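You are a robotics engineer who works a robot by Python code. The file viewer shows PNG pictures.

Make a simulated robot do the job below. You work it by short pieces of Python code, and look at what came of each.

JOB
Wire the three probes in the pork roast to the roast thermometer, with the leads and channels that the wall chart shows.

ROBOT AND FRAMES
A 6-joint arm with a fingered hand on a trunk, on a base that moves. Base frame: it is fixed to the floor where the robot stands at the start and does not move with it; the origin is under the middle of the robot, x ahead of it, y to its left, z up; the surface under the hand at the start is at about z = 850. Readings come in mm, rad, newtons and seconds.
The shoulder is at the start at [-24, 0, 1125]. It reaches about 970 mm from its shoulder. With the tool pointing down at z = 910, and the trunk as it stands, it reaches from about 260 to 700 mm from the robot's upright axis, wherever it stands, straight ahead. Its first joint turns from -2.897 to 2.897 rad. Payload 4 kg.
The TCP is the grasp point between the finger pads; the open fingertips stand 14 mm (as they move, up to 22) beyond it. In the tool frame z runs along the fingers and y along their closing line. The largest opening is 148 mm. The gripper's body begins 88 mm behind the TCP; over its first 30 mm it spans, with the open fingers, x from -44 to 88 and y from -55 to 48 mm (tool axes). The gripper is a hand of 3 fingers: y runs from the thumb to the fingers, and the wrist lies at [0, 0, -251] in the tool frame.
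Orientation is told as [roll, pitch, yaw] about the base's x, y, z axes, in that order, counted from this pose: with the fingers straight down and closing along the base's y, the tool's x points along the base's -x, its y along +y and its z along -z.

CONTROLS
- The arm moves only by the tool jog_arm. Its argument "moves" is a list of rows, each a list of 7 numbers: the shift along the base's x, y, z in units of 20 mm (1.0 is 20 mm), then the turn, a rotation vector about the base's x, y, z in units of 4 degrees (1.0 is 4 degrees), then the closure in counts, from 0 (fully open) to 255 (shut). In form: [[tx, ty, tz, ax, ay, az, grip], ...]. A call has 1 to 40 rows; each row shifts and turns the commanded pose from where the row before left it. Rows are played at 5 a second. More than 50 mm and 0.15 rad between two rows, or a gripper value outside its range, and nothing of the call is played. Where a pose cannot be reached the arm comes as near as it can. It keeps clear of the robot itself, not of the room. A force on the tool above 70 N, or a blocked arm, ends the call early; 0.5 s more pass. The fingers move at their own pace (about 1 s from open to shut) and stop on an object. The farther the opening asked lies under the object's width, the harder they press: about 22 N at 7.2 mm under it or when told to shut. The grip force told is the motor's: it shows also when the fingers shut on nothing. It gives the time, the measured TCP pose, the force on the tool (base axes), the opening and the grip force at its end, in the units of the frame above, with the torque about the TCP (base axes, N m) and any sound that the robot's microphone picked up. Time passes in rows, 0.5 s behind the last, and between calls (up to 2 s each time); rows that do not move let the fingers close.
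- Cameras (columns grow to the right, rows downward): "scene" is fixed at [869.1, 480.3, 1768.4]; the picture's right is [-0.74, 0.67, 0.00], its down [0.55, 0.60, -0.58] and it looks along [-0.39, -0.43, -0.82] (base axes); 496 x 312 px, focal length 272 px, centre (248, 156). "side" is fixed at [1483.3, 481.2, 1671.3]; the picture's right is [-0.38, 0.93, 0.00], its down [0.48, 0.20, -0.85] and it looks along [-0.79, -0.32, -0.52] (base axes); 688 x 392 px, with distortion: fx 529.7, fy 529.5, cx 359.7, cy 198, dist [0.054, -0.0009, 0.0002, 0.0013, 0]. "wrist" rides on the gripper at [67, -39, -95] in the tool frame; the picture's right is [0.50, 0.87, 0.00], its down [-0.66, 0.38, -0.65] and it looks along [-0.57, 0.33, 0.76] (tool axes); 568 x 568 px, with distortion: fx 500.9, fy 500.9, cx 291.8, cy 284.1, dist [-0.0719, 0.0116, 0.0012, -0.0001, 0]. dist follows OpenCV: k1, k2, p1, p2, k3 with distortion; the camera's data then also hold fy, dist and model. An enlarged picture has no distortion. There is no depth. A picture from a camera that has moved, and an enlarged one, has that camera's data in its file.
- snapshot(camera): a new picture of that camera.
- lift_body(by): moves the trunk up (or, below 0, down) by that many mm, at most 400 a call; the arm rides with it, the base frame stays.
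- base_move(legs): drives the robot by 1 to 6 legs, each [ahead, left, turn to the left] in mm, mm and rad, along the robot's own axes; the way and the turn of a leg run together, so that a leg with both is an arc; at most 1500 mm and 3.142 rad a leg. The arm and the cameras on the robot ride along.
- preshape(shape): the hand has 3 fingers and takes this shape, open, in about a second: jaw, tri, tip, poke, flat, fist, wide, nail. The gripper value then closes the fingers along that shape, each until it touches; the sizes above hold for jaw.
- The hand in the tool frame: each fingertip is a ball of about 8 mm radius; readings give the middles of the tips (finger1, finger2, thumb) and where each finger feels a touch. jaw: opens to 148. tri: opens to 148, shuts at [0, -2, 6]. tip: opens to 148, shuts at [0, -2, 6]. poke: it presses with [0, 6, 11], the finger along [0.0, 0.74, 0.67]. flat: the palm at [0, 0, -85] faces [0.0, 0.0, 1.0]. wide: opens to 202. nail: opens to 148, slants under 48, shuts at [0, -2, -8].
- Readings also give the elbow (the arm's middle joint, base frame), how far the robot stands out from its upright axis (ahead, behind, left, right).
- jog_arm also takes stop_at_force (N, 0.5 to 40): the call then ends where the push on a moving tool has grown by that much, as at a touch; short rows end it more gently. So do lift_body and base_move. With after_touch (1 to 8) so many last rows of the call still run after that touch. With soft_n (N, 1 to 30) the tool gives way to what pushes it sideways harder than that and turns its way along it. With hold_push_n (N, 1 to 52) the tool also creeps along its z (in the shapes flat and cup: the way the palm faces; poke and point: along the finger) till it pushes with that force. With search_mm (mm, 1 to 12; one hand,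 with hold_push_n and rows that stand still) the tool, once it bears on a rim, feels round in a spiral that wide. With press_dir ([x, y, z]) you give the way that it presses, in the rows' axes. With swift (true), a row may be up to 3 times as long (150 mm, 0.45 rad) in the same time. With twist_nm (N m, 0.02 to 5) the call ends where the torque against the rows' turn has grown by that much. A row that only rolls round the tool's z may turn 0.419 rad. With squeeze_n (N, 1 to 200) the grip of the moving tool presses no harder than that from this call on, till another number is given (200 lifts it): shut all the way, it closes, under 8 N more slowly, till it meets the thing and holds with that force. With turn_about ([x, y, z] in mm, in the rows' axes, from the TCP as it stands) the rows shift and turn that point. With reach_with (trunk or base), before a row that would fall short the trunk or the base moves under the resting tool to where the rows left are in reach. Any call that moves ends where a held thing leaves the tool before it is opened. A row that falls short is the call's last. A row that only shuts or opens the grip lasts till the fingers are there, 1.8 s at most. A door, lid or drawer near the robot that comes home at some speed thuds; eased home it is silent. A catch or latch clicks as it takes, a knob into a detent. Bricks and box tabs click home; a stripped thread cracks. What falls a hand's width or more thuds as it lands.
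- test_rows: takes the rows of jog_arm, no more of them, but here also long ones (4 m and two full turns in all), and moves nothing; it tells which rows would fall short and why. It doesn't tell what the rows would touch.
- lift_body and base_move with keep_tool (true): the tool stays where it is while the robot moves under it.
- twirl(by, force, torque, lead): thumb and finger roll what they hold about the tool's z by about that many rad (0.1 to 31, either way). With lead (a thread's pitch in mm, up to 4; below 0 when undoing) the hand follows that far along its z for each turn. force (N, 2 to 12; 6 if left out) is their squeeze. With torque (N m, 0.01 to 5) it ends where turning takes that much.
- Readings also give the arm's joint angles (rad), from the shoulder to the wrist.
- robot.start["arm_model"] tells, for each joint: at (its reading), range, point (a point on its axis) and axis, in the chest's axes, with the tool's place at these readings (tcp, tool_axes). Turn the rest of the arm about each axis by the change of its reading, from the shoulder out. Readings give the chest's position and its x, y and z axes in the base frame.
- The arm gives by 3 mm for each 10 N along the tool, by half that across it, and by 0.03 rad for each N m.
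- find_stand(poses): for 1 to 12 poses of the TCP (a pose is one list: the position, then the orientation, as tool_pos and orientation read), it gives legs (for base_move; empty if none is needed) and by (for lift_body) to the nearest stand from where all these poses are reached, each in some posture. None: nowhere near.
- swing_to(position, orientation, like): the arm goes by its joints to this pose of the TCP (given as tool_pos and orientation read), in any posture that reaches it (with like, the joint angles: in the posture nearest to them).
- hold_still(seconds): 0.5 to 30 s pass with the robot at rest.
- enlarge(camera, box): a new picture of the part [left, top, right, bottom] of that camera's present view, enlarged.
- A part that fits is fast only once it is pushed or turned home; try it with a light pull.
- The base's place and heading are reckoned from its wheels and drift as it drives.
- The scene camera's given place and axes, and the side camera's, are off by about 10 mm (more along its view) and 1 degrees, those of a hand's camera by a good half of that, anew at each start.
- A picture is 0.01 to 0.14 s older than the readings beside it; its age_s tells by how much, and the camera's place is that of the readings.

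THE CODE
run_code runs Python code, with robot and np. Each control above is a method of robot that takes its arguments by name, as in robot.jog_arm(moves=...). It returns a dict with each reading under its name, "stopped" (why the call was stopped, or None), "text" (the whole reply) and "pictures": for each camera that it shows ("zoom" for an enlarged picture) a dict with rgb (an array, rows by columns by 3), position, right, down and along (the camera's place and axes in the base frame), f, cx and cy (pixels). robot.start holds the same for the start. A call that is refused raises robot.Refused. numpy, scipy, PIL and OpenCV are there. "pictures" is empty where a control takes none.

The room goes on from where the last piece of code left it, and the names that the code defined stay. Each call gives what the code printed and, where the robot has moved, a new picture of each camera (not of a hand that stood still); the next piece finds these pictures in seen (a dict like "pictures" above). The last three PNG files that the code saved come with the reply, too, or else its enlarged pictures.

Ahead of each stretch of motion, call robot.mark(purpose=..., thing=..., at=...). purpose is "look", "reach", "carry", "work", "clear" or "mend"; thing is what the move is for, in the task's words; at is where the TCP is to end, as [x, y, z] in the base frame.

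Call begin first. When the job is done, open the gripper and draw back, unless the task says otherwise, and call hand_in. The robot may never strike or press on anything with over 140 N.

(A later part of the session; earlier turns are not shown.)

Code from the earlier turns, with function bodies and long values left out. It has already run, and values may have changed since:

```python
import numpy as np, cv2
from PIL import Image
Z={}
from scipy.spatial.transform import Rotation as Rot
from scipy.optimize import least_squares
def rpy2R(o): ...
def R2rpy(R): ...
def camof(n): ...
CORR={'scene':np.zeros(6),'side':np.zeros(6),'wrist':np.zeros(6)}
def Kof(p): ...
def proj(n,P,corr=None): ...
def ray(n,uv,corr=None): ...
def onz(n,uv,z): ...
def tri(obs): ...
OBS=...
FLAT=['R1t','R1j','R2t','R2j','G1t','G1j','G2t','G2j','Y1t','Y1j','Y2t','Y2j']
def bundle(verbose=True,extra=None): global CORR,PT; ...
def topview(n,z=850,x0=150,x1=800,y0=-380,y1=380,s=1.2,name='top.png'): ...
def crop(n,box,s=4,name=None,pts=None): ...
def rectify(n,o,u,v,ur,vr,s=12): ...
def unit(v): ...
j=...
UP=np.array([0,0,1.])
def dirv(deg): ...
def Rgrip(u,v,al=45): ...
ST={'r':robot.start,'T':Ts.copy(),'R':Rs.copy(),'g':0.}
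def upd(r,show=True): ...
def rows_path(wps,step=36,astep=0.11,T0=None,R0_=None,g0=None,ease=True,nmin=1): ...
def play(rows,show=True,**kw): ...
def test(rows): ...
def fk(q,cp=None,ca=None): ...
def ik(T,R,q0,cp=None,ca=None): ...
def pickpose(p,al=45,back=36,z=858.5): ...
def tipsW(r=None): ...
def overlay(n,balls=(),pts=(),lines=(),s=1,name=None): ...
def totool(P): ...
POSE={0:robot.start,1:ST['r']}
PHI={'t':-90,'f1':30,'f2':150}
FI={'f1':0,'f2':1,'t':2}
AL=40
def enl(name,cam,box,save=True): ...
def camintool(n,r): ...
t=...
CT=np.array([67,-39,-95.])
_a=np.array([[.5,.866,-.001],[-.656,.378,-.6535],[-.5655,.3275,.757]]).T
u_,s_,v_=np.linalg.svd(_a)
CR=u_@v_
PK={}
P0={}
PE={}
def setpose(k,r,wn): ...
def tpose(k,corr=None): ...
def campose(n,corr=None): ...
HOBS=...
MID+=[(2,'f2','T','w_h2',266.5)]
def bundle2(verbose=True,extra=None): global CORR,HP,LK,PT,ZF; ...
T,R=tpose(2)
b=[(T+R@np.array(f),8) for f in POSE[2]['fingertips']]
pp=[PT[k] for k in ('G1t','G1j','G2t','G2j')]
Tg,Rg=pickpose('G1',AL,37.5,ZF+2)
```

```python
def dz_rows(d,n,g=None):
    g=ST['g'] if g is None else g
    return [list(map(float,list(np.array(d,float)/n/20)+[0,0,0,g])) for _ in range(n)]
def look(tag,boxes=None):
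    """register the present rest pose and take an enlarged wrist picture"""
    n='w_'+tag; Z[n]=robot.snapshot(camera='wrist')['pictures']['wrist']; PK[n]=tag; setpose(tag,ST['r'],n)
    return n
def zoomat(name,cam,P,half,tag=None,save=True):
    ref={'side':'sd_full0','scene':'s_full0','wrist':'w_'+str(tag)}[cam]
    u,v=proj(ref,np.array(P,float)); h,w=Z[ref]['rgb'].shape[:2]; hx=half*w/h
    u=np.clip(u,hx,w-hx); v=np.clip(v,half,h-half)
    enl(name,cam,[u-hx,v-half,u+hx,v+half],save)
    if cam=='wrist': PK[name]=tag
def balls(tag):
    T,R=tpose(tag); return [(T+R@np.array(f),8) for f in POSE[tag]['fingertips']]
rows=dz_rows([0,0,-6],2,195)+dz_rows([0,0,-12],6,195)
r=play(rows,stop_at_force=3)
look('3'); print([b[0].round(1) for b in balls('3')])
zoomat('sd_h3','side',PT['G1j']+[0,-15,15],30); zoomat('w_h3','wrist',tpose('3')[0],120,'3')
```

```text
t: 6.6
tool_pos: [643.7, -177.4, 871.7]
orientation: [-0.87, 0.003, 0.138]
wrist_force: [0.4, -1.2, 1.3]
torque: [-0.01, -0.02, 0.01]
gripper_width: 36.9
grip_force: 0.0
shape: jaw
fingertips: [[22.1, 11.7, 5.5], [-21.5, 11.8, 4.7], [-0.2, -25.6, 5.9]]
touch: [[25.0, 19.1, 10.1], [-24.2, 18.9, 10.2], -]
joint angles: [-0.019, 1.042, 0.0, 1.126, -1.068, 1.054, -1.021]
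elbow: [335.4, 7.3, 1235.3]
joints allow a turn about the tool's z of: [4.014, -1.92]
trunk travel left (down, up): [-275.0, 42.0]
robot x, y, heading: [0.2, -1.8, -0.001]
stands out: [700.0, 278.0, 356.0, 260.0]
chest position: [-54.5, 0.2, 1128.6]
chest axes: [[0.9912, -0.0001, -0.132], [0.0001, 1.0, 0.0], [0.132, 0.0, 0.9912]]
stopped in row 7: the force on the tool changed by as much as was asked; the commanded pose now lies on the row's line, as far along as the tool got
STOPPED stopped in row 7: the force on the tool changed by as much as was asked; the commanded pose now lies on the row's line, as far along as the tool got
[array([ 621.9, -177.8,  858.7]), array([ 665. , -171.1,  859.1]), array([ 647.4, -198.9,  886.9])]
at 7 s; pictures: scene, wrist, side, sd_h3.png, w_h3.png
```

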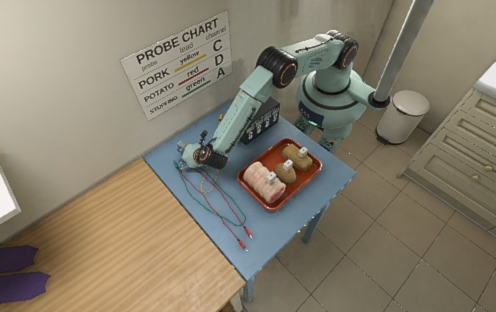

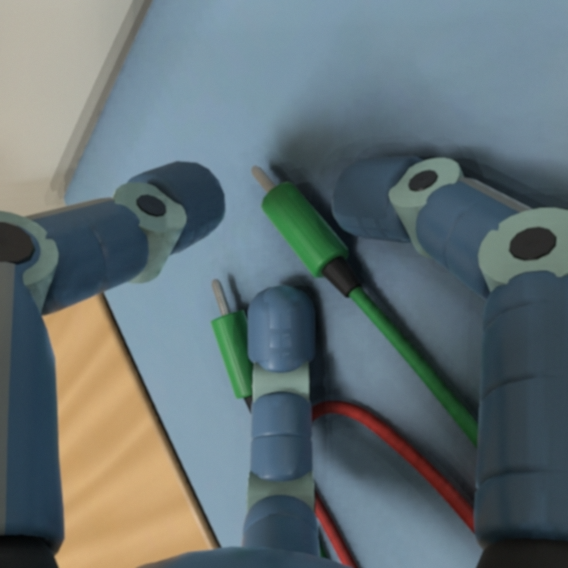

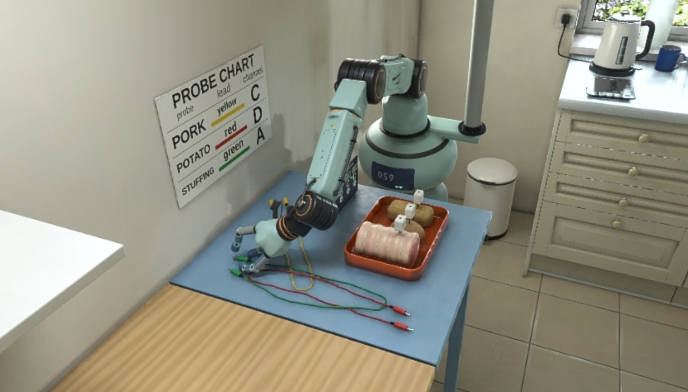

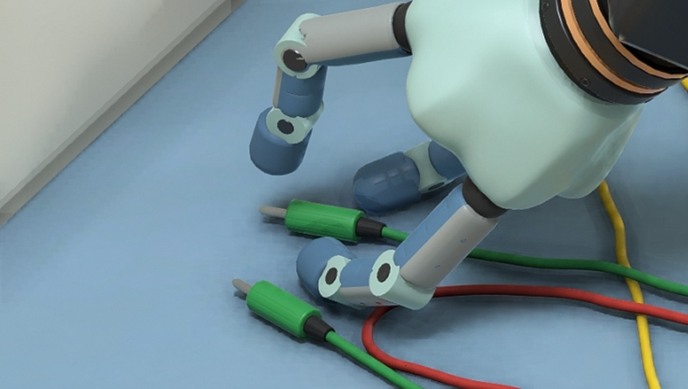

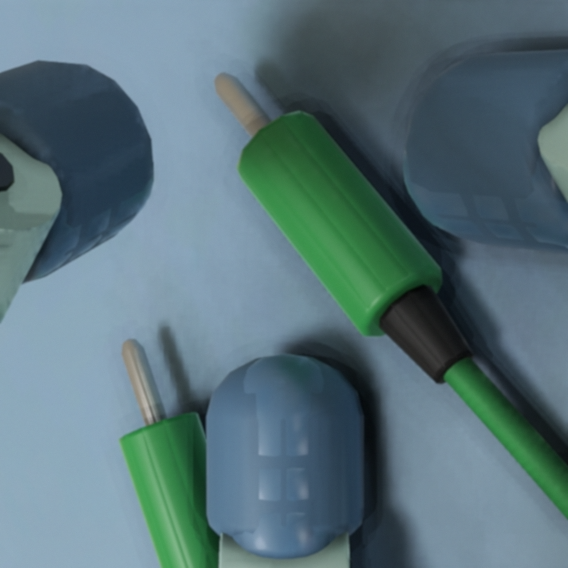

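```python
rows=[[0,0,-1.0/20,0,0,0,205],[0,0,-1.1/20,0,0,0,215],[0,0,-1.0/20,0,0,0,225],[0,0,0,0,0,0,255],[0,0,0,0,0,0,255],[0,0,0,0,0,0,255]]
r=play(rows,squeeze_n=15)
look('4'); print([b[0].round(1) for b in balls('4')])
zoomat('sd_h4','side',PT['G1j']+[0,-15,15],30); zoomat('w_h4','wrist',tpose('4')[0],120,'4')
```

```text
t: 9.7
tool_pos: [643.8, -176.6, 867.9]
orientation: [-0.872, 0.0, 0.138]
wrist_force: [0.8, 0.1, 1.8]
mean force: [0.03, -0.75, 2.31]
torque: [0.01, 0.0, -0.03]
gripper_width: 9.8
grip_force: 14.8
shape: jaw
fingertips: [[11.0, 5.4, 2.8], [-10.7, 5.2, 3.7], [-0.6, -2.0, 3.1]]
touch: [[5.9, 5.5, 8.0], [-6.0, 6.1, 7.6], [0.1, 2.9, 4.8]]
joint angles: [-0.019, 1.047, 0.0, 1.126, -1.07, 1.052, -1.016]
elbow: [337.0, 4.4, 1232.8]
joints allow a turn about the tool's z of: [4.014, -1.92]
trunk travel left (down, up): [-275.0, 42.0]
robot x, y, heading: [0.2, -1.8, -0.001]
stands out: [694.0, 278.0, 356.0, 260.0]
chest position: [-54.4, 0.2, 1128.6]
chest axes: [[0.9912, 0.0, -0.1321], [0.0, 1.0, 0.0], [0.1321, 0.0, 0.9912]]
[array([ 632.7, -177.4,  861.7]), array([ 654.3, -175.3,  861.3]), array([ 644.9, -180.8,  867.2])]
at 10 s; pictures: scene, wrist, side, sd_h4.png, w_h4.png
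```

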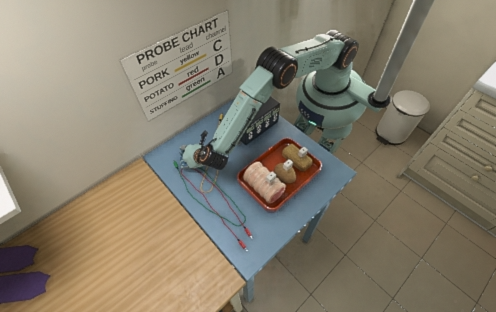

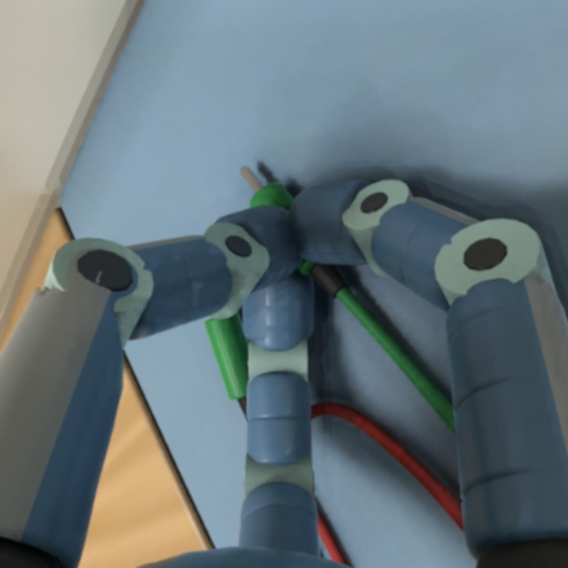

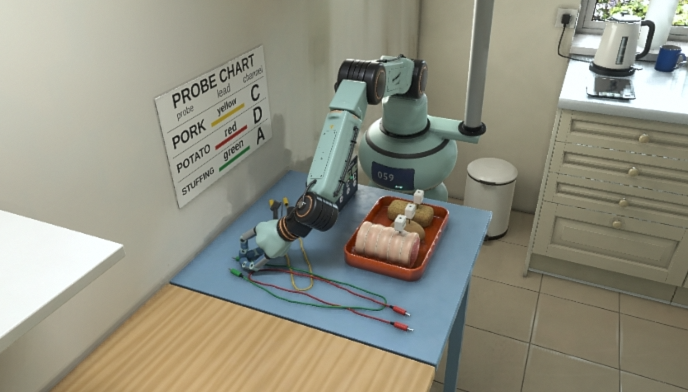

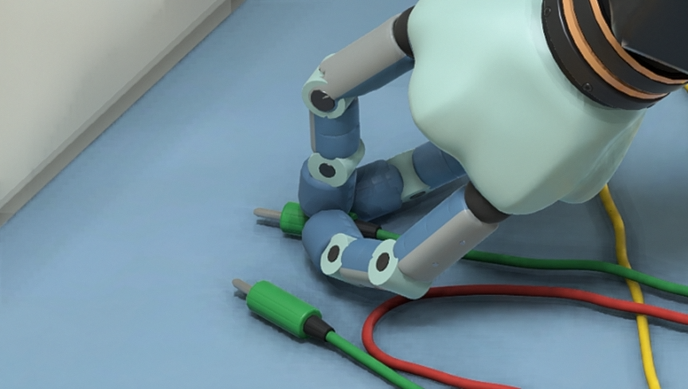

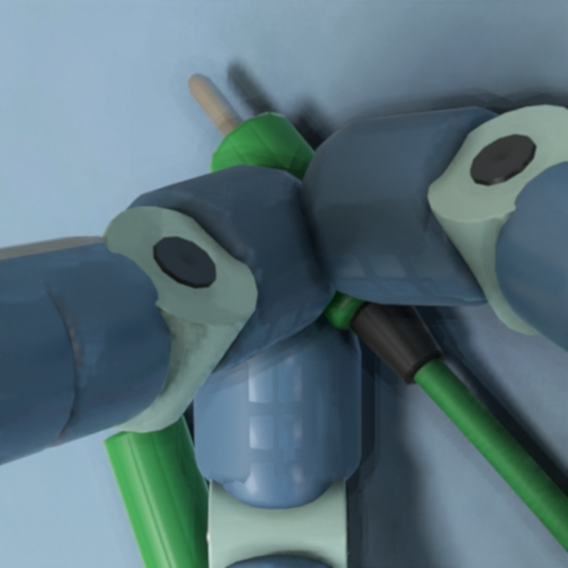

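```python
robot.mark(purpose='carry',thing='green lead, first plug to channel A',at=[395,-12,901])
r=play(dz_rows([0,0,8],2)+dz_rows([0,0,32],4))
look('5'); print([b[0].round(1) for b in balls('5')])
zoomat('sd_h5','side',tpose('5')[0],30); zoomat('w_h5','wrist',tpose('5')[0],120,'5'); zoomat('s_h5','scene',tpose('5')[0],25)
```

```text
t: 11.3
tool_pos: [644.5, -176.8, 907.5]
orientation: [-0.87, 0.002, 0.136]
wrist_force: [0.8, 0.4, -0.6]
torque: [0.01, -0.01, 0.03]
gripper_width: 9.6
grip_force: 11.0
shape: jaw
fingertips: [[10.0, 5.8, 2.8], [-10.7, 5.2, 3.7], [0.2, -0.8, 2.7]]
touch: [-, [-6.9, 5.0, 6.3], -]
joint angles: [-0.019, 0.972, 0.0, 1.155, -1.049, 1.073, -1.061]
elbow: [327.4, 4.7, 1258.1]
joints allow a turn about the tool's z of: [4.014, -1.92]
trunk travel left (down, up): [-275.0, 42.0]
robot x, y, heading: [0.2, -1.8, -0.001]
stands out: [694.0, 278.0, 356.0, 260.0]
chest position: [-54.3, 0.2, 1128.6]
chest axes: [[0.9912, 0.0, -0.1322], [0.0, 1.0, 0.0], [0.1322, 0.0, 0.9912]]
[array([ 633.9, -177. ,  902. ]), array([ 654.5, -175.2,  901.9]), array([ 644.1, -179.8,  907.1])]
at 11 s; pictures: scene, wrist, side, sd_h5.png, w_h5.png, s_h5.png
```

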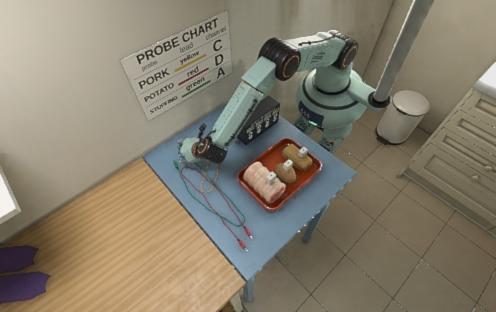

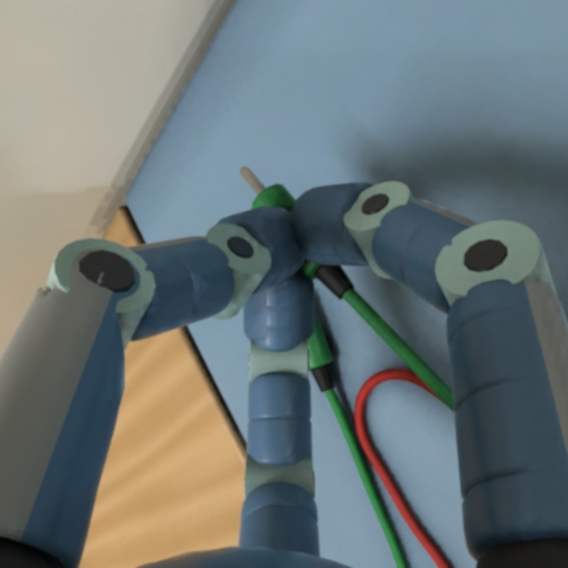

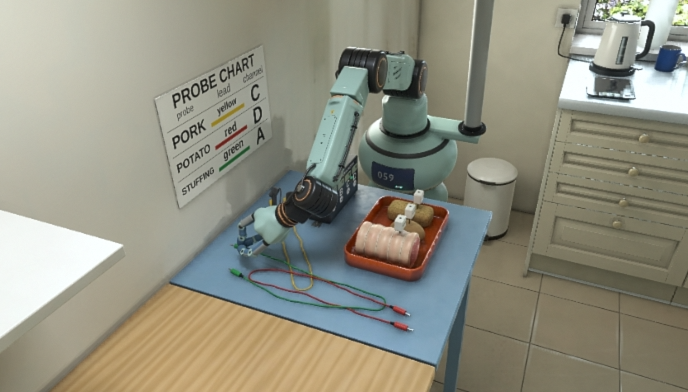

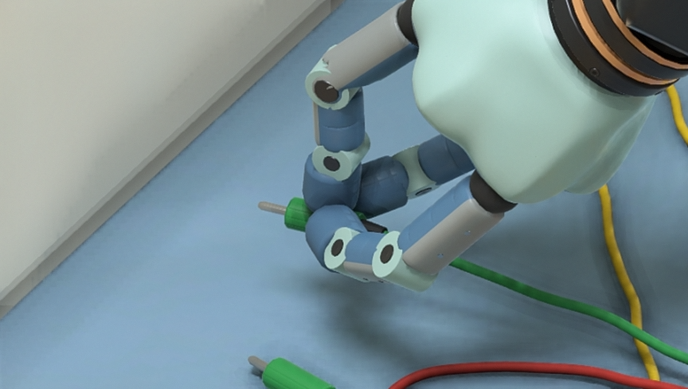

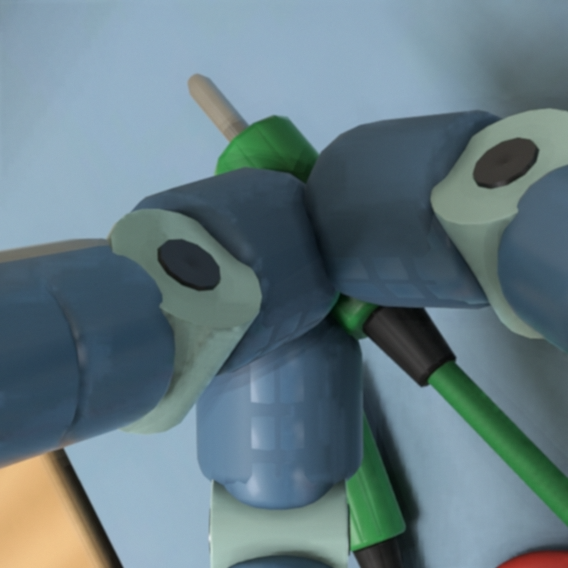

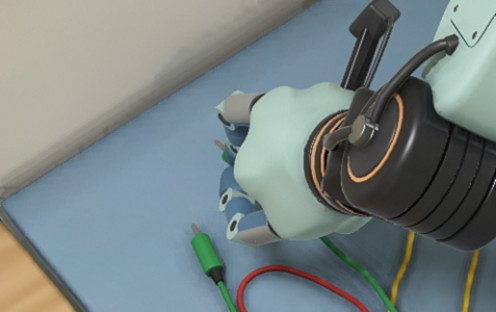

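```python
def raydist(n,uv,tip,u):
    o,d=ray(n,uv); c=np.cross(d,u); return abs((tip-o)@c)/np.linalg.norm(c)
def plug_outline(n,tip,u):
    o,_=campose(n); w=unit(np.cross(u,tip-o)); w2=np.cross(u,w); L=[]
    for s0,r0,s1,r1 in ((2,1.75,14,1.75),(14,6,42,6),(42,3.7,52,2.9)):
        for sg in (1,-1): L.append([tip-u*s0+w*sg*r0,tip-u*s1+w*sg*r1])
    a=np.linspace(0,2*np.pi,32)
    for s,r in ((14,6),(42,6),(52,2.9)): L.append([tip-u*s+r*(np.cos(t)*w+np.sin(t)*w2) for t in a])
    return L
def fitplug(tag,pts,edges,prior=None,show=True):
    """pts: (picture,uv,s from the tip); edges: (picture,uv,radius). Result in the tool frame."""
    T,R=tpose(tag); a=np.radians(AL)
    p0=np.array([0,-13.5,31.]) if prior is None else prior[0]; u0=np.array([0,-np.sin(a),np.cos(a)]) if prior is None else prior[1]
    e1=np.array([1.,0,0]); e2=np.cross(u0,e1)
    def un(x): return x[:3],unit(u0+x[3]*e1+x[4]*e2),x[5:8]
    def res(x):
        p,u,dT=un(x); r=[]
        for n,uv,s in pts:
            Q=T+R@(p-u*s)+(0 if n in PK else dT); e=(proj(n,Q)-uv)*np.linalg.norm(Q-Z[n]['position'])/Z[n]['f']; r+=list(e/(.2 if n in PK else .35))
        for n,uv,rad in edges:
            r.append((raydist(n,uv,T+R@p+(0 if n in PK else dT),R@u)-rad)/(.15 if n in PK else .25))
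        return np.array(r+list(dT/.7)+list(x[3:5]/.2))
    s=least_squares(res,np.concatenate([p0,np.zeros(5)])); p,u,dT=un(s.x)
    sd=np.sqrt(np.diag(np.linalg.inv(s.jac.T@s.jac)))
    if show: print('tip',p.round(1),'u',u.round(3),'alpha',np.degrees(np.arctan2(-u[1],u[2])).round(1),'side',np.degrees(np.arcsin(u[0])).round(1),'dT',dT.round(1),'cost',round(s.cost,1),'sd',sd[:3].round(1),np.degrees(sd[3:5]).round(1))
    return p,u,dT
def showplug(tag,p,u,dT,views,name='a.png'):
    T,R=tpose(tag); ims=[]
    for n,s in views:
        tip=T+R@p+(0 if n in PK else dT); im=overlay(n,pts=[tip],lines=plug_outline(n,tip,R@u),s=s)
        c=(proj(n,tip-R@u*24)*s).astype(int); im=np.pad(im,((250,250),(250,250),(0,0)))
        ims.append(im[c[1]+30:c[1]+470,c[0]+30:c[0]+470])
    Image.fromarray(np.hstack(ims)).save(name)
crop('sd_h5',(240,170,420,260),5,'b.png'); crop('w_h5',(170,50,500,420),2.5,'c.png')
p,u,dT=fitplug('5',[('w_h5',(194,76),0),('w_h5',(441,372),51.5),('sd_h5',(258,204),0),('s_h5',(214,141),0)],[])
showplug('5',p,u,dT,[('w_h5',1),('sd_h5',2.5),('s_h5',4)])
```

```text
tip [  0.4 -14.4  35.3] u [ 0.053 -0.728  0.684] alpha 46.8 side 3.0 dT [0.7 0.  0.4] cost 1.6 sd [0.4 0.2 0.7] [1.4 2.2]
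at 11 s; pictures: b.png, c.png, a.png
```

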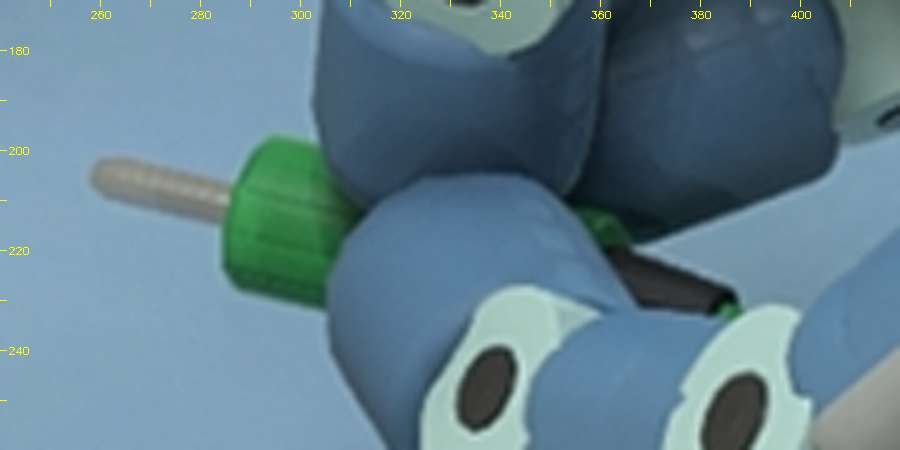

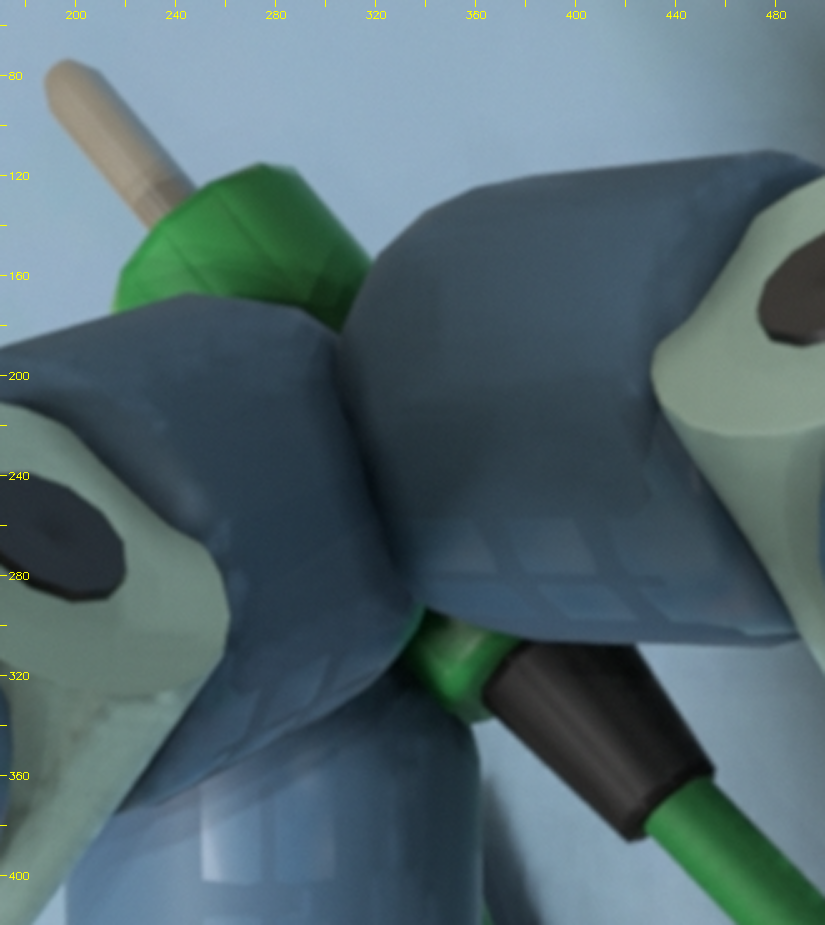

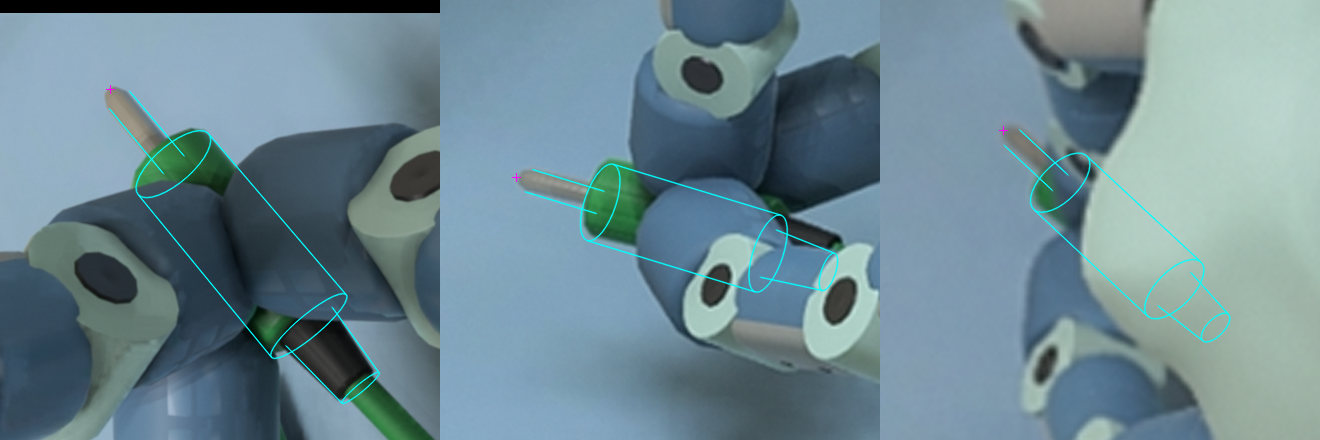

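```python
p,u,dT=fitplug('5',[('w_h5',(193,76),0),('w_h5',(440,371),51.5),('sd_h5',(258,204.5),0),('s_h5',(214,141),0)],
  [('sd_h5',(384,227),3.0),('sd_h5',(370,220.5),3.5),('sd_h5',(275,203.7),1.75),('sd_h5',(275,212.2),1.75),('sd_h5',(300,198),6),('sd_h5',(298,230),6),('w_h5',(303,136),6),
   ('w_h5',(230,104),1.75),('w_h5',(210,118),1.75)])
showplug('5',p,u,dT,[('w_h5',1),('sd_h5',2.5),('s_h5',4)])
```

```text
tip [  1.1 -14.3  32.7] u [-0.055 -0.609  0.792] alpha 37.5 side -3.1 dT [ 2.1 -1.6 -1.7] cost 102.6 sd [0.3 0.2 0.5] [0.3 0.3]
at 11 s; pictures: a.png
```

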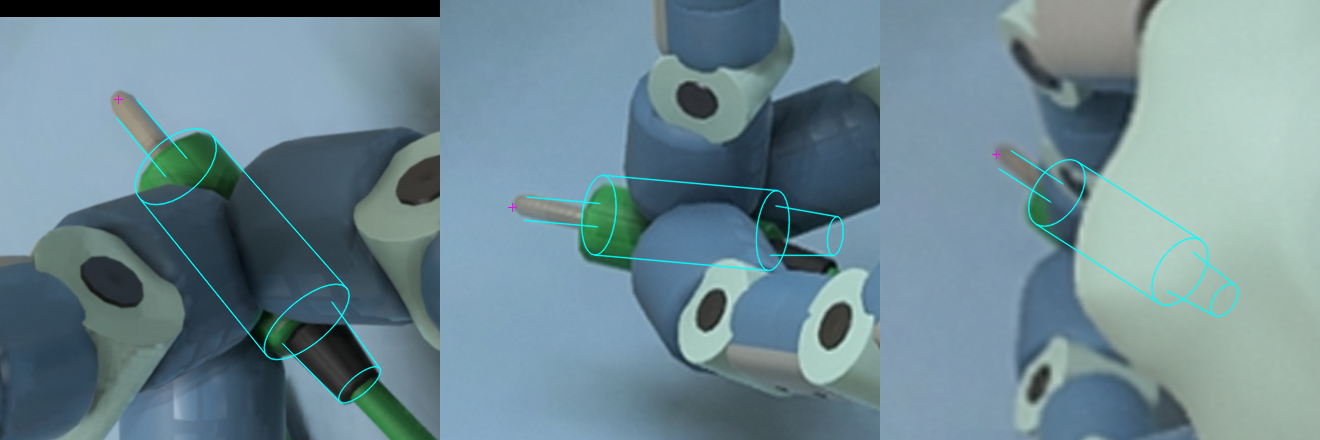

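```python
def raydist(n,uv,tip,u):
    o,d=ray(n,uv); c=np.cross(d,u); return ((tip-o)@c)/np.linalg.norm(c)
def fitplug(tag,pts,edges,prior=None,show=True):
    T,R=tpose(tag); a=np.radians(AL)
    p0=np.array([0,-13.5,33.]) if prior is None else prior[0]; u0=np.array([0,-np.sin(a),np.cos(a)]) if prior is None else prior[1]
    e1=np.array([1.,0,0]); e2=np.cross(u0,e1); E=[]
    def un(x): return x[:3],unit(u0+x[3]*e1+x[4]*e2),x[5:8]
    def res(x):
        p,u,dT=un(x); r=[]
        for n,uv,s in pts:
            Q=T+R@(p-u*s)+(0 if n in PK else dT); e=(proj(n,Q)-uv)*np.linalg.norm(Q-Z[n]['position'])/Z[n]['f']; r+=list(e/(.2 if n in PK else .35))
        for n,uv,rad in E:
            r.append((raydist(n,uv,T+R@p+(0 if n in PK else dT),R@u)-rad)/(.15 if n in PK else .25))
        return np.array(r+list(dT/.7)+list(x[3:5]/.2))
    s=least_squares(res,np.concatenate([p0,np.zeros(5)])); p,u,dT=un(s.x)
    for n,uv,rad in edges: E.append((n,uv,rad*np.sign(raydist(n,uv,T+R@p+(0 if n in PK else dT),R@u))))
    s=least_squares(res,s.x); p,u,dT=un(s.x)
    sd=np.sqrt(np.diag(np.linalg.inv(s.jac.T@s.jac)))
    if show: print('tip',p.round(1),'u',u.round(3),'alpha',np.degrees(np.arctan2(-u[1],u[2])).round(1),'side',np.degrees(np.arcsin(u[0])).round(1),'dT',dT.round(1),'cost',round(s.cost,1),'sd',sd[:3].round(1),np.degrees(sd[3:5]).round(1))
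    return p,u,dT
p,u,dT=fitplug('5',[('w_h5',(193,76),0),('w_h5',(440,371),51.5),('sd_h5',(258,204.5),0),('s_h5',(214,141),0)],
  [('sd_h5',(384,227),3.0),('sd_h5',(370,220.5),3.5),('sd_h5',(275,203.7),1.75),('sd_h5',(275,212.2),1.75),('sd_h5',(300,198),6),('sd_h5',(298,230),6),('w_h5',(303,136),6),
   ('w_h5',(230,104),1.75),('w_h5',(210,118),1.75)])
showplug('5',p,u,dT,[('w_h5',1),('sd_h5',2.5),('s_h5',4)])
# the thermometer's face
fd=unit((PT['A']-PT['D'])); print('face direction',fd.round(4))
```

```text
tip [  0.5 -14.6  34.6] u [ 0.021 -0.699  0.715] alpha 44.3 side 1.2 dT [ 0.9 -0.1  0.2] cost 6.5 sd [0.3 0.2 0.5] [0.3 0.3]
face direction [0.9999 0.005  0.0111]
at 11 s; pictures: a.png
```

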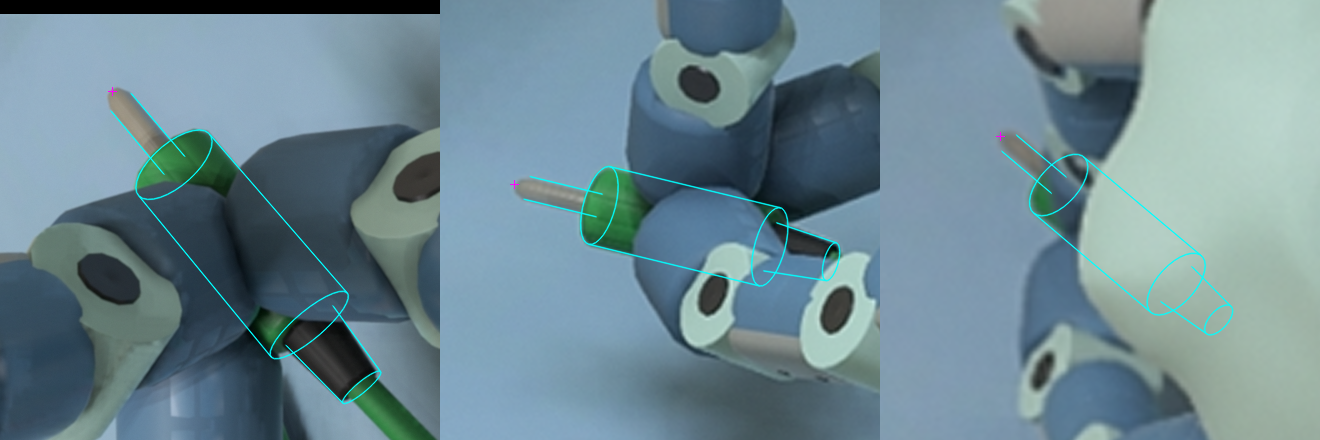

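```python
def holdpose(p,u,tipW,uW,vW):
    vt=unit(np.cross([1,0,0.],u)); 
    if vt[1]>0: vt=-vt
    A=np.array([u,vt,np.cross(u,vt)]).T
    uW=unit(uW); vW=unit(vW-uW*(uW@vW)); B=np.array([uW,vW,np.cross(uW,vW)]).T
    R=B@A.T; return np.array(tipW,float)-R@p,R
GP=(p,u)
ST['T'],ST['R']=tpose('5')
NT=np.array([0,-1,0.])
T,R=holdpose(p,u,PT['A']-NT*10,NT,UP); print(T,R2rpy(R))
rows=rows_path([([570,-75,945],None,None),([460,-4,945],R,None),(T+[0,4,12],R,None),(T,R,None)],step=30)
print(len(rows)); test(rows)
robot.mark(purpose='carry',thing='green lead, first plug to channel A',at=list(map(float,T)))
r=play(rows)
look('6')
zoomat('sd_h6','side',PT['A']+[0,25,5],30,'6'); zoomat('w_h6','wrist',PT['A']+[0,25,0],130,'6'); zoomat('s_h6','scene',PT['A']+[0,20,0],25)
```

```text
[394.50941325  -6.96076889 903.97391784] [-0.79697479  0.          0.02077046]
14
every row is in reach
fingertips at the last pose, as now bent (base frame): [[385.0, -5.0, 898.0], [406.0, -6.0, 898.0], [395.0, -10.0, 903.0]]
t: 14.3
tool_pos: [416.0, -3.1, 931.4]
orientation: [-0.806, -0.004, 0.025]
wrist_force: [0.1, 0.1, 0.4]
torque: [0.03, -0.01, -0.02]
gripper_width: 2.8
grip_force: 0.0
shape: jaw
fingertips: [[12.1, 6.6, 5.7], [-12.3, 6.5, 6.0], [-0.1, -4.0, 5.1]]
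joint angles: [-0.389, 0.569, 0.0, 1.939, -0.918, 1.105, -0.513]
elbow: [225.7, 88.5, 1386.7]
joints allow a turn about the tool's z of: [3.491, -2.443]
trunk travel left (down, up): [-275.0, 42.0]
robot x, y, heading: [0.3, -1.8, -0.001]
stands out: [469.0, 278.0, 356.0, 260.0]
chest position: [-54.0, -0.0, 1128.7]
chest axes: [[0.9912, 0.0, -0.1324], [0.0, 1.0, 0.0002], [0.1324, -0.0002, 0.9912]]
heard: thud
stopped in row 13: the held thing left the tool; the commanded pose is now the measured one
STOPPED stopped in row 13: the held thing left the tool; the commanded pose is now the measured one
at 14 s; pictures: scene, wrist, side, sd_h6.png, w_h6.png, s_h6.png
```

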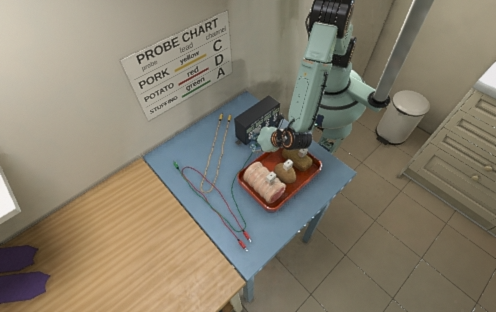

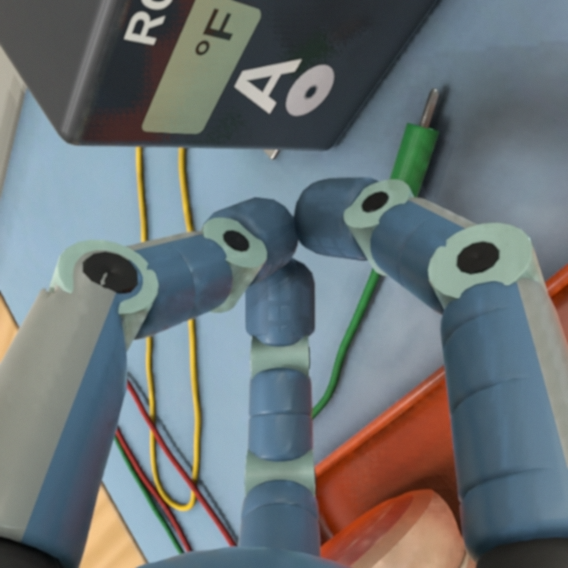

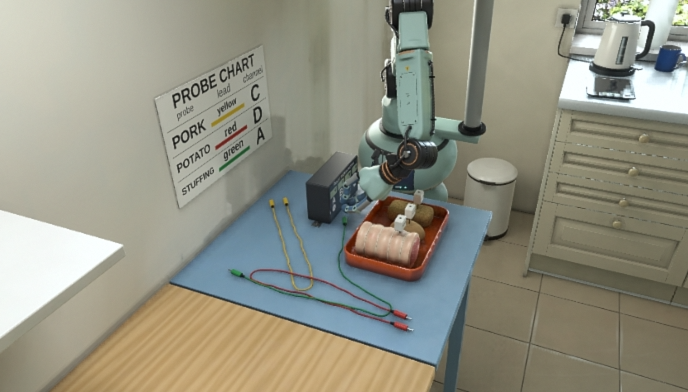

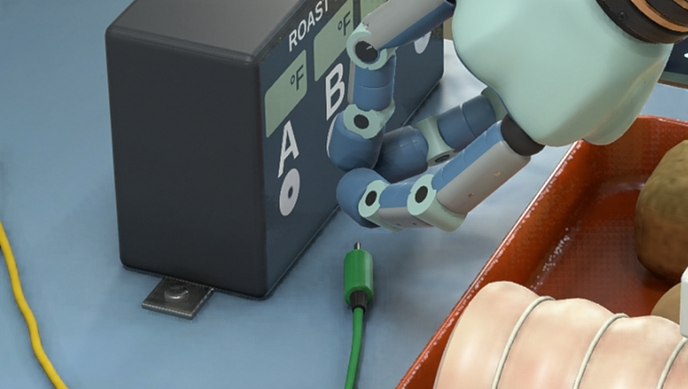

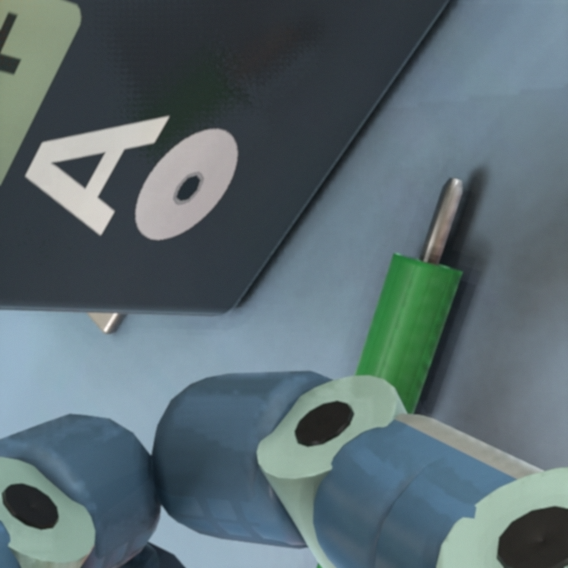

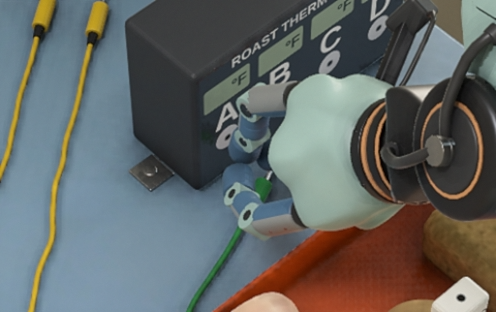

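```python
OBS['A'].append(('w_h6',(188,188)))
OBS['G1bt']=[('w_h6',(456,179)),('sd_h6',(357,243)),('s_h6',(271,170))]
FLAT.append('G1bt')
HOBS+=[('6','t','K','w_6',(110,273)),('6','t','D','w_6',(236,240.5)),('6','f1','K','w_6',(478,258)),('6','f1','D','w_6',(375,202)),
('6','t','K','sd_h6',(365.5,50.5)),('6','t','D','sd_h6',(361.5,121.5)),('6','f2','K','sd_h6',(421,194)),('6','f2','D','sd_h6',(371.5,199.5)),
('6','f2','K','s_h6',(246.5,215.5)),('6','f2','D','s_h6',(230,194))]
def level(c,zf,P): return [(P[k][2]-P['A'][2])/.3 for k in 'BCD']
bundle2(extra=level)
j=onz('sd_h6',(358.5,308),ZF); t=PT['G1bt']; print('\n',t,j,np.linalg.norm(t-j),np.degrees(np.arctan2(*(t-j)[[1,0]])))
PT['G1bj']=j
enl('sd_tab','side',[165,145,500,370]); topview('sd_tab',852,name='b.png')
crop('w_h6',(110,110,260,260),4,'c.png')
for z in (885,890): print(z,[onz('w_6',uv,z).round(0) for uv in ((320,462),(440,370),(560,272))],[onz('sd_h6',uv,z).round(0) for uv in ((400,385),(500,250),(560,165))])
```

```text
Traceback (most recent call last):
  File "code28", line 9, in <module>
    bundle2(extra=level)
    ~~~~~~~^^^^^^^^^^^^^
  File "code20", line 30, in bundle2
    names=list(OBS); pk=sorted({PK[o[0]] for k in OBS for o in OBS[k] if o[0] in PK}|{h[0] for h in HOBS})
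                        ~~~~~~^^^^^^^^^^^^^^^^^^^^^^^^^^^^^^^^^^^^^^^^^^^^^^^^^^^^^^^^^^^^^^^^^^^^^^^^^^^^
TypeError: '<' not supported between instances of 'str' and 'int'
at 14 s; pictures: none, as the robot has not moved
```

```python
for d in (P0,PE,POSE):
    for k in (0,1,2): d[str(k)]=d.pop(k)
for n in PK: PK[n]=str(PK[n])
HOBS=[(str(h[0]),)+h[1:] for h in HOBS]; MID=[(str(h[0]),)+h[1:] for h in MID]; HP={(str(k[0]),)+k[1:]:v for k,v in HP.items()}
bundle2(extra=level)
j=onz('sd_h6',(358.5,308),ZF); t=PT['G1bt']; print('\n',t,j,np.linalg.norm(t-j),np.degrees(np.arctan2(*(t-j)[[1,0]])))
PT['G1bj']=j
enl('sd_tab','side',[165,145,500,370]); topview('sd_tab',852,name='b.png')
crop('w_h6',(110,110,260,260),4,'c.png')
for z in (885,890): print(z,[onz('w_6',uv,z).round(0) for uv in ((320,462),(440,370),(560,272))],[onz('sd_h6',uv,z).round(0) for uv in ((400,385),(500,250),(560,165))])
```

```text
hres 1 f2 K s_h1 [0.22 1.21]
  hres 2 t K w_2 [-1.15 -0.1 ]
  hres 2 t K sd_h2 [0.71 0.7 ]
  hres 6 f2 D s_h6 [0.78 0.15]
scene [-2.6 -4.2 -0.5] [-0.49 -0.74  0.5 ]
side [ 1.4 -8.6 -4.8] [-0.62 -0.6  -0.01]
wrist [  3.2   4.1 -10.9] [-0.07 -0.03  0.2 ]
zflat 856.5 h 8.3 cost 42.5 links [ 33.   22.7  38.2 -92.7  53.8]
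pose 0 [ 401.   -18.8 1233.2] [-0.1  0.1  0. ]
pose 1 [ 640.8 -179.1  923.1] [-0.3 -0.1 -0.7]
pose 2 [ 643.5 -178.2  882.5] [-0.   0.2  0.3]
pose 6 [416.2  -3.4 932.6] [ 0.4 -0.1  0.4]
pork [506.7 174.2 985.3]; potato [413.5 169.1 959.9]; stuff [324.2 164.5 949.8]; R1t [670.6 258.9 855.8]; R1j [662.6 207.5 857.4]; R2t [710.3 276.6 856.2]; R2j [706.8 224.9 856.2]; G1t [ 648.1 -212.5  856.4]; G1j [ 641.1 -161.3  856.2]; G2t [ 687.9 -197.1  856.8]; G2j [ 699.8 -146.8  856.6]; Y1t [ 374.6 -266.1  856.7]; Y1j [ 415.1 -234.4  856.7]; Y2t [ 349.8 -234.8  856.3]; Y2j [ 390.8 -202.6  856.8]; A [394.5 -51.4 890. ]; B [346.1 -51.8 890. ]; C [298.2 -51.5 890. ]; D [250.2 -51.5 889.9]; G1bt [373.2 -30.2 856.1]; 
('0', 'f', 'D') [ 78.6 -16.2]; ('0', 'f', 'K') [ 67.4 -47.4]; ('0', 't', 'D') [ 78.1 -16.2]; ('0', 't', 'K') [ 66.3 -46.9]; ('1', 'f', 'D') [ 36.3 -10.3]; ('1', 'f', 'K') [ 50.5 -40.2]; ('1', 't', 'D') [ 33.2 -15.5]; ('1', 't', 'K') [ 53.9 -41.2]; ('2', 'f', 'D') [ 44.3 -10.5]; ('2', 'f', 'K') [ 55.1 -41.7]; ('2', 't', 'D') [ 37.9 -14.5]; ('2', 't', 'K') [ 56.1 -41.9]; ('6', 'f', 'D') [30.5 -9.4]; ('6', 'f', 'K') [ 44.8 -39.3]; ('6', 't', 'D') [ 15.7 -14.5]; ('6', 't', 'K') [ 38.  -38.9]; 
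 [373.21236611 -30.18948672 856.13697711] [417.59378326  -9.95464596 856.49016219] 48.77790184541283 -155.49031188003426
885 [array([501.,  44., 885.]), array([430.,  45., 885.]), array([380.,  45., 885.])] [array([496.,  43., 885.]), array([394.,  44., 885.]), array([325.,  44., 885.])]
890 [array([496.,  44., 890.]), array([427.,  45., 890.]), array([379.,  45., 890.])] [array([502.,  46., 890.]), array([401.,  47., 890.]), array([332.,  47., 890.])]
at 14 s; pictures: sd_tab.png, b.png, c.png
```

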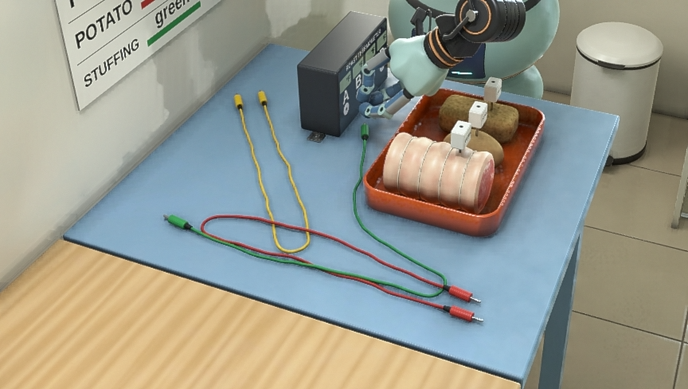

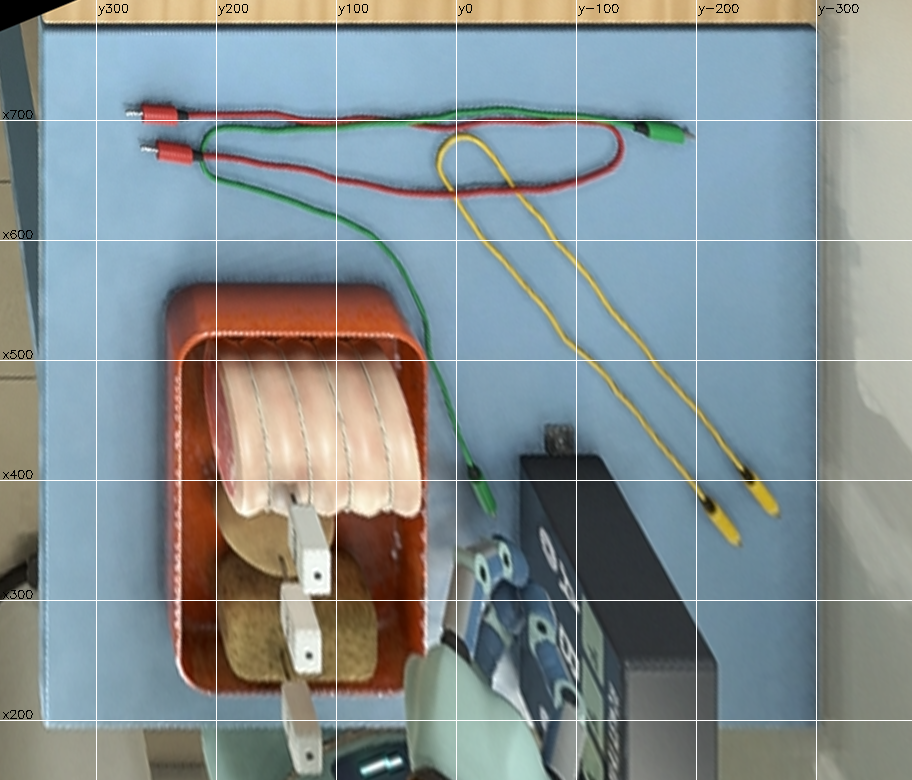

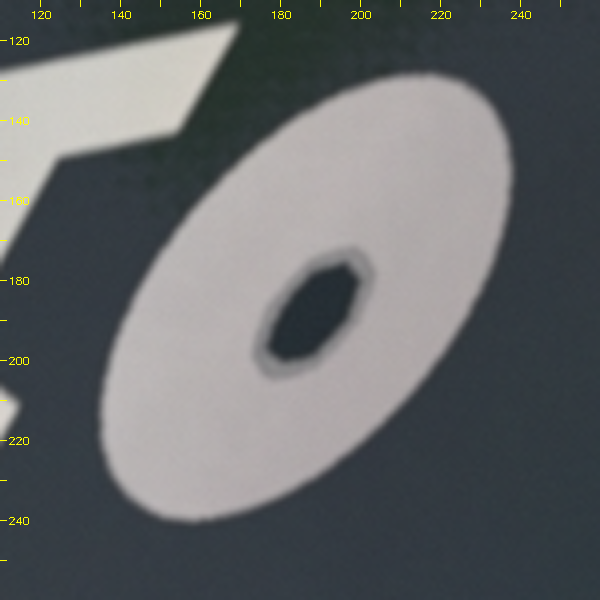

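```python
def sd_box(P,lo,hi):
    c=(np.array(lo)+hi)/2; h=(np.array(hi)-lo)/2; q=np.abs(P-c)-h
    return np.linalg.norm(np.maximum(q,0),axis=1)+np.minimum(q.max(1),0)
def sd_cyl_y(P,c,r,y0,y1):
    a=np.hypot(P[:,0]-c[0],P[:,2]-c[1])-r; b=np.abs(P[:,1]-(y0+y1)/2)-(y1-y0)/2
    return np.hypot(np.maximum(a,0),np.maximum(b,0))+np.minimum(np.maximum(a,b),0)
OB={'therm':lambda P:sd_box(P,[219,-122,850],[419,-51.5,970]),
 'tab':lambda P:sd_box(P,[419,-99,850],[445,-74,858]),
 'tray':lambda P:sd_box(P,[278,44,850],[566,243,889]),
 'pork':lambda P:sd_cyl_y(P,(507,897),45,62,215),
 'potato':lambda P:sd_box(P,[385,115,850],[448,210,912]),
 'stuffing':lambda P:sd_box(P,[292,85,850],[366,210,905]),
 'wall':lambda P:P[:,1]+298}
for k in ('pork','potato','stuff'):
    OB['probe_'+k]=(lambda c:(lambda P:sd_box(P,c+[-16,-10,-50],c+[16,10,0])))(PT[k].copy())
def handsph(r=25.,rt=None):
    S=[]
    for f,ph in PHI.items():
        rr=rt if (f=='t' and rt is not None) else r
        e=dirv(ph); tp=e*rr+UP*5
        if f=='t': D=e*np.interp(rr,[4,21,28,82],[15.7,33,38,78])+UP*-15; K=e*np.interp(rr,[4,21,28,82],[38,52,56,66])+UP*-41
        else: D=e*np.interp(rr,[14,28,82],[30.5,44.3,78])+UP*-10; K=e*np.interp(rr,[14,28,82],[45,55,67])+UP*-41
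        B=e*38+UP*-93
        for t in np.linspace(0,1,4): S.append((f+'dist',tp+(D-tp)*t,8.5+1.5*min(1,t*2)))
        for t in np.linspace(0,1,5)[1:]: S.append((f+'mid',D+(K-D)*t,10+t))
        for t in np.linspace(0,1,7)[1:]: S.append((f+'prox',K+(B-K)*t,10.5))
    for z in (-103,-122):
        for a in range(0,360,30): S.append(('palm',dirv(a)*33+UP*z,15.5))
    for z,rad in ((-150,42),(-180,44),(-215,55),(-251,62)): S.append(('wrist',UP*z,rad))
    for t in np.linspace(0,1,5): S.append(('cam',np.array([70,-41,-101.])*(1-t)+np.array([40,-23,-175.])*t,20-6*t))
    return [s[0] for s in S],np.array([s[1] for s in S]),np.array([s[2] for s in S])
def clear(T,R,r=25.,rt=None,skip=(),top=3):
    nm,C,rad=handsph(r,rt); P=T+C@R.T; out=[]
    for k,f in OB.items():
        if k in skip: continue
        d=f(P)-rad; i=d.argmin(); out.append((round(float(d[i]),1),k,nm[i]))
    return sorted(out)[:top]
t,j=PT['G1bt'],PT['G1bj']; u=unit((t-j)*[1,1,0])
res=[]
for back in (28,33,38):
  for al in range(40,101,5):
    for yaw in range(-180,-134,5):
        R=Rgrip(dirv(yaw),UP,al); c=t-u*back; c[2]=859
        T=c-R@np.array([0,11.5,5.]); cl=clear(T,R,23.)
        res.append((cl[0][0],back,al,yaw,cl))
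res.sort(key=lambda x:-x[0])
for x in res[:14]: print(x)
print([x for x in res if x[2]<=50][:3])
```

```text
(0.2, 33, 70, -150, [(0.2, 'tray', 'f1mid'), (1.5, 'therm', 'tmid'), (26.5, 'tab', 'f2dist')])
(-0.3, 38, 70, -160, [(-0.3, 'tray', 'f1mid'), (0.8, 'therm', 'palm'), (24.2, 'tab', 'f2dist')])
(-0.4, 38, 65, -170, [(-0.4, 'tray', 'f1mid'), (0.1, 'therm', 'f2dist'), (20.5, 'tab', 'f2dist')])
(-0.7, 28, 65, -155, [(-0.7, 'tray', 'f1mid'), (0.2, 'therm', 'f2dist'), (22.3, 'tab', 'f2dist')])
(-0.7, 33, 70, -155, [(-0.7, 'therm', 'palm'), (0.5, 'tray', 'f1mid'), (24.3, 'tab', 'f2dist')])
(-0.8, 38, 70, -155, [(-0.8, 'tray', 'f1mid'), (3.4, 'therm', 'palm'), (26.2, 'tab', 'f2dist')])
(-0.9, 38, 40, -175, [(-0.9, 'therm', 'f2dist'), (-0.8, 'tray', 'f1mid'), (15.5, 'tab', 'f2mid')])
(-1.0, 38, 45, -175, [(-1.0, 'therm', 'f2dist'), (-0.7, 'tray', 'f1mid'), (16.7, 'tab', 'f2mid')])
(-1.1, 38, 70, -150, [(-1.1, 'tray', 'f1mid'), (3.6, 'therm', 'tmid'), (28.5, 'tab', 'f2dist')])
(-1.1, 38, 70, -145, [(-1.1, 'tray', 'f1mid'), (0.3, 'therm', 'tmid'), (30.9, 'tab', 'f2dist')])
(-1.2, 38, 50, -175, [(-1.2, 'therm', 'f2dist'), (-0.5, 'tray', 'f1mid'), (17.5, 'tab', 'f2mid')])
(-1.3, 28, 65, -150, [(-1.3, 'tray', 'f1mid'), (2.3, 'therm', 'f2dist'), (24.6, 'tab', 'f2dist')])
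(-1.5, 28, 65, -145, [(-1.5, 'tray', 'f1mid'), (-0.5, 'therm', 'tmid'), (27.1, 'tab', 'f2dist')])
(-1.5, 33, 65, -165, [(-1.5, 'therm', 'f2dist'), (-0.3, 'tray', 'f1mid'), (20.3, 'tab', 'f2dist')])
[(-0.9, 38, 40, -175, [(-0.9, 'therm', 'f2dist'), (-0.8, 'tray', 'f1mid'), (15.5, 'tab', 'f2mid')]), (-1.0, 38, 45, -175, [(-1.0, 'therm', 'f2dist'), (-0.7, 'tray', 'f1mid'), (16.7, 'tab', 'f2mid')]), (-1.2, 38, 50, -175, [(-1.2, 'therm', 'f2dist'), (-0.5, 'tray', 'f1mid'), (17.5, 'tab', 'f2mid')])]
at 14 s; pictures: none, as the robot has not moved
```

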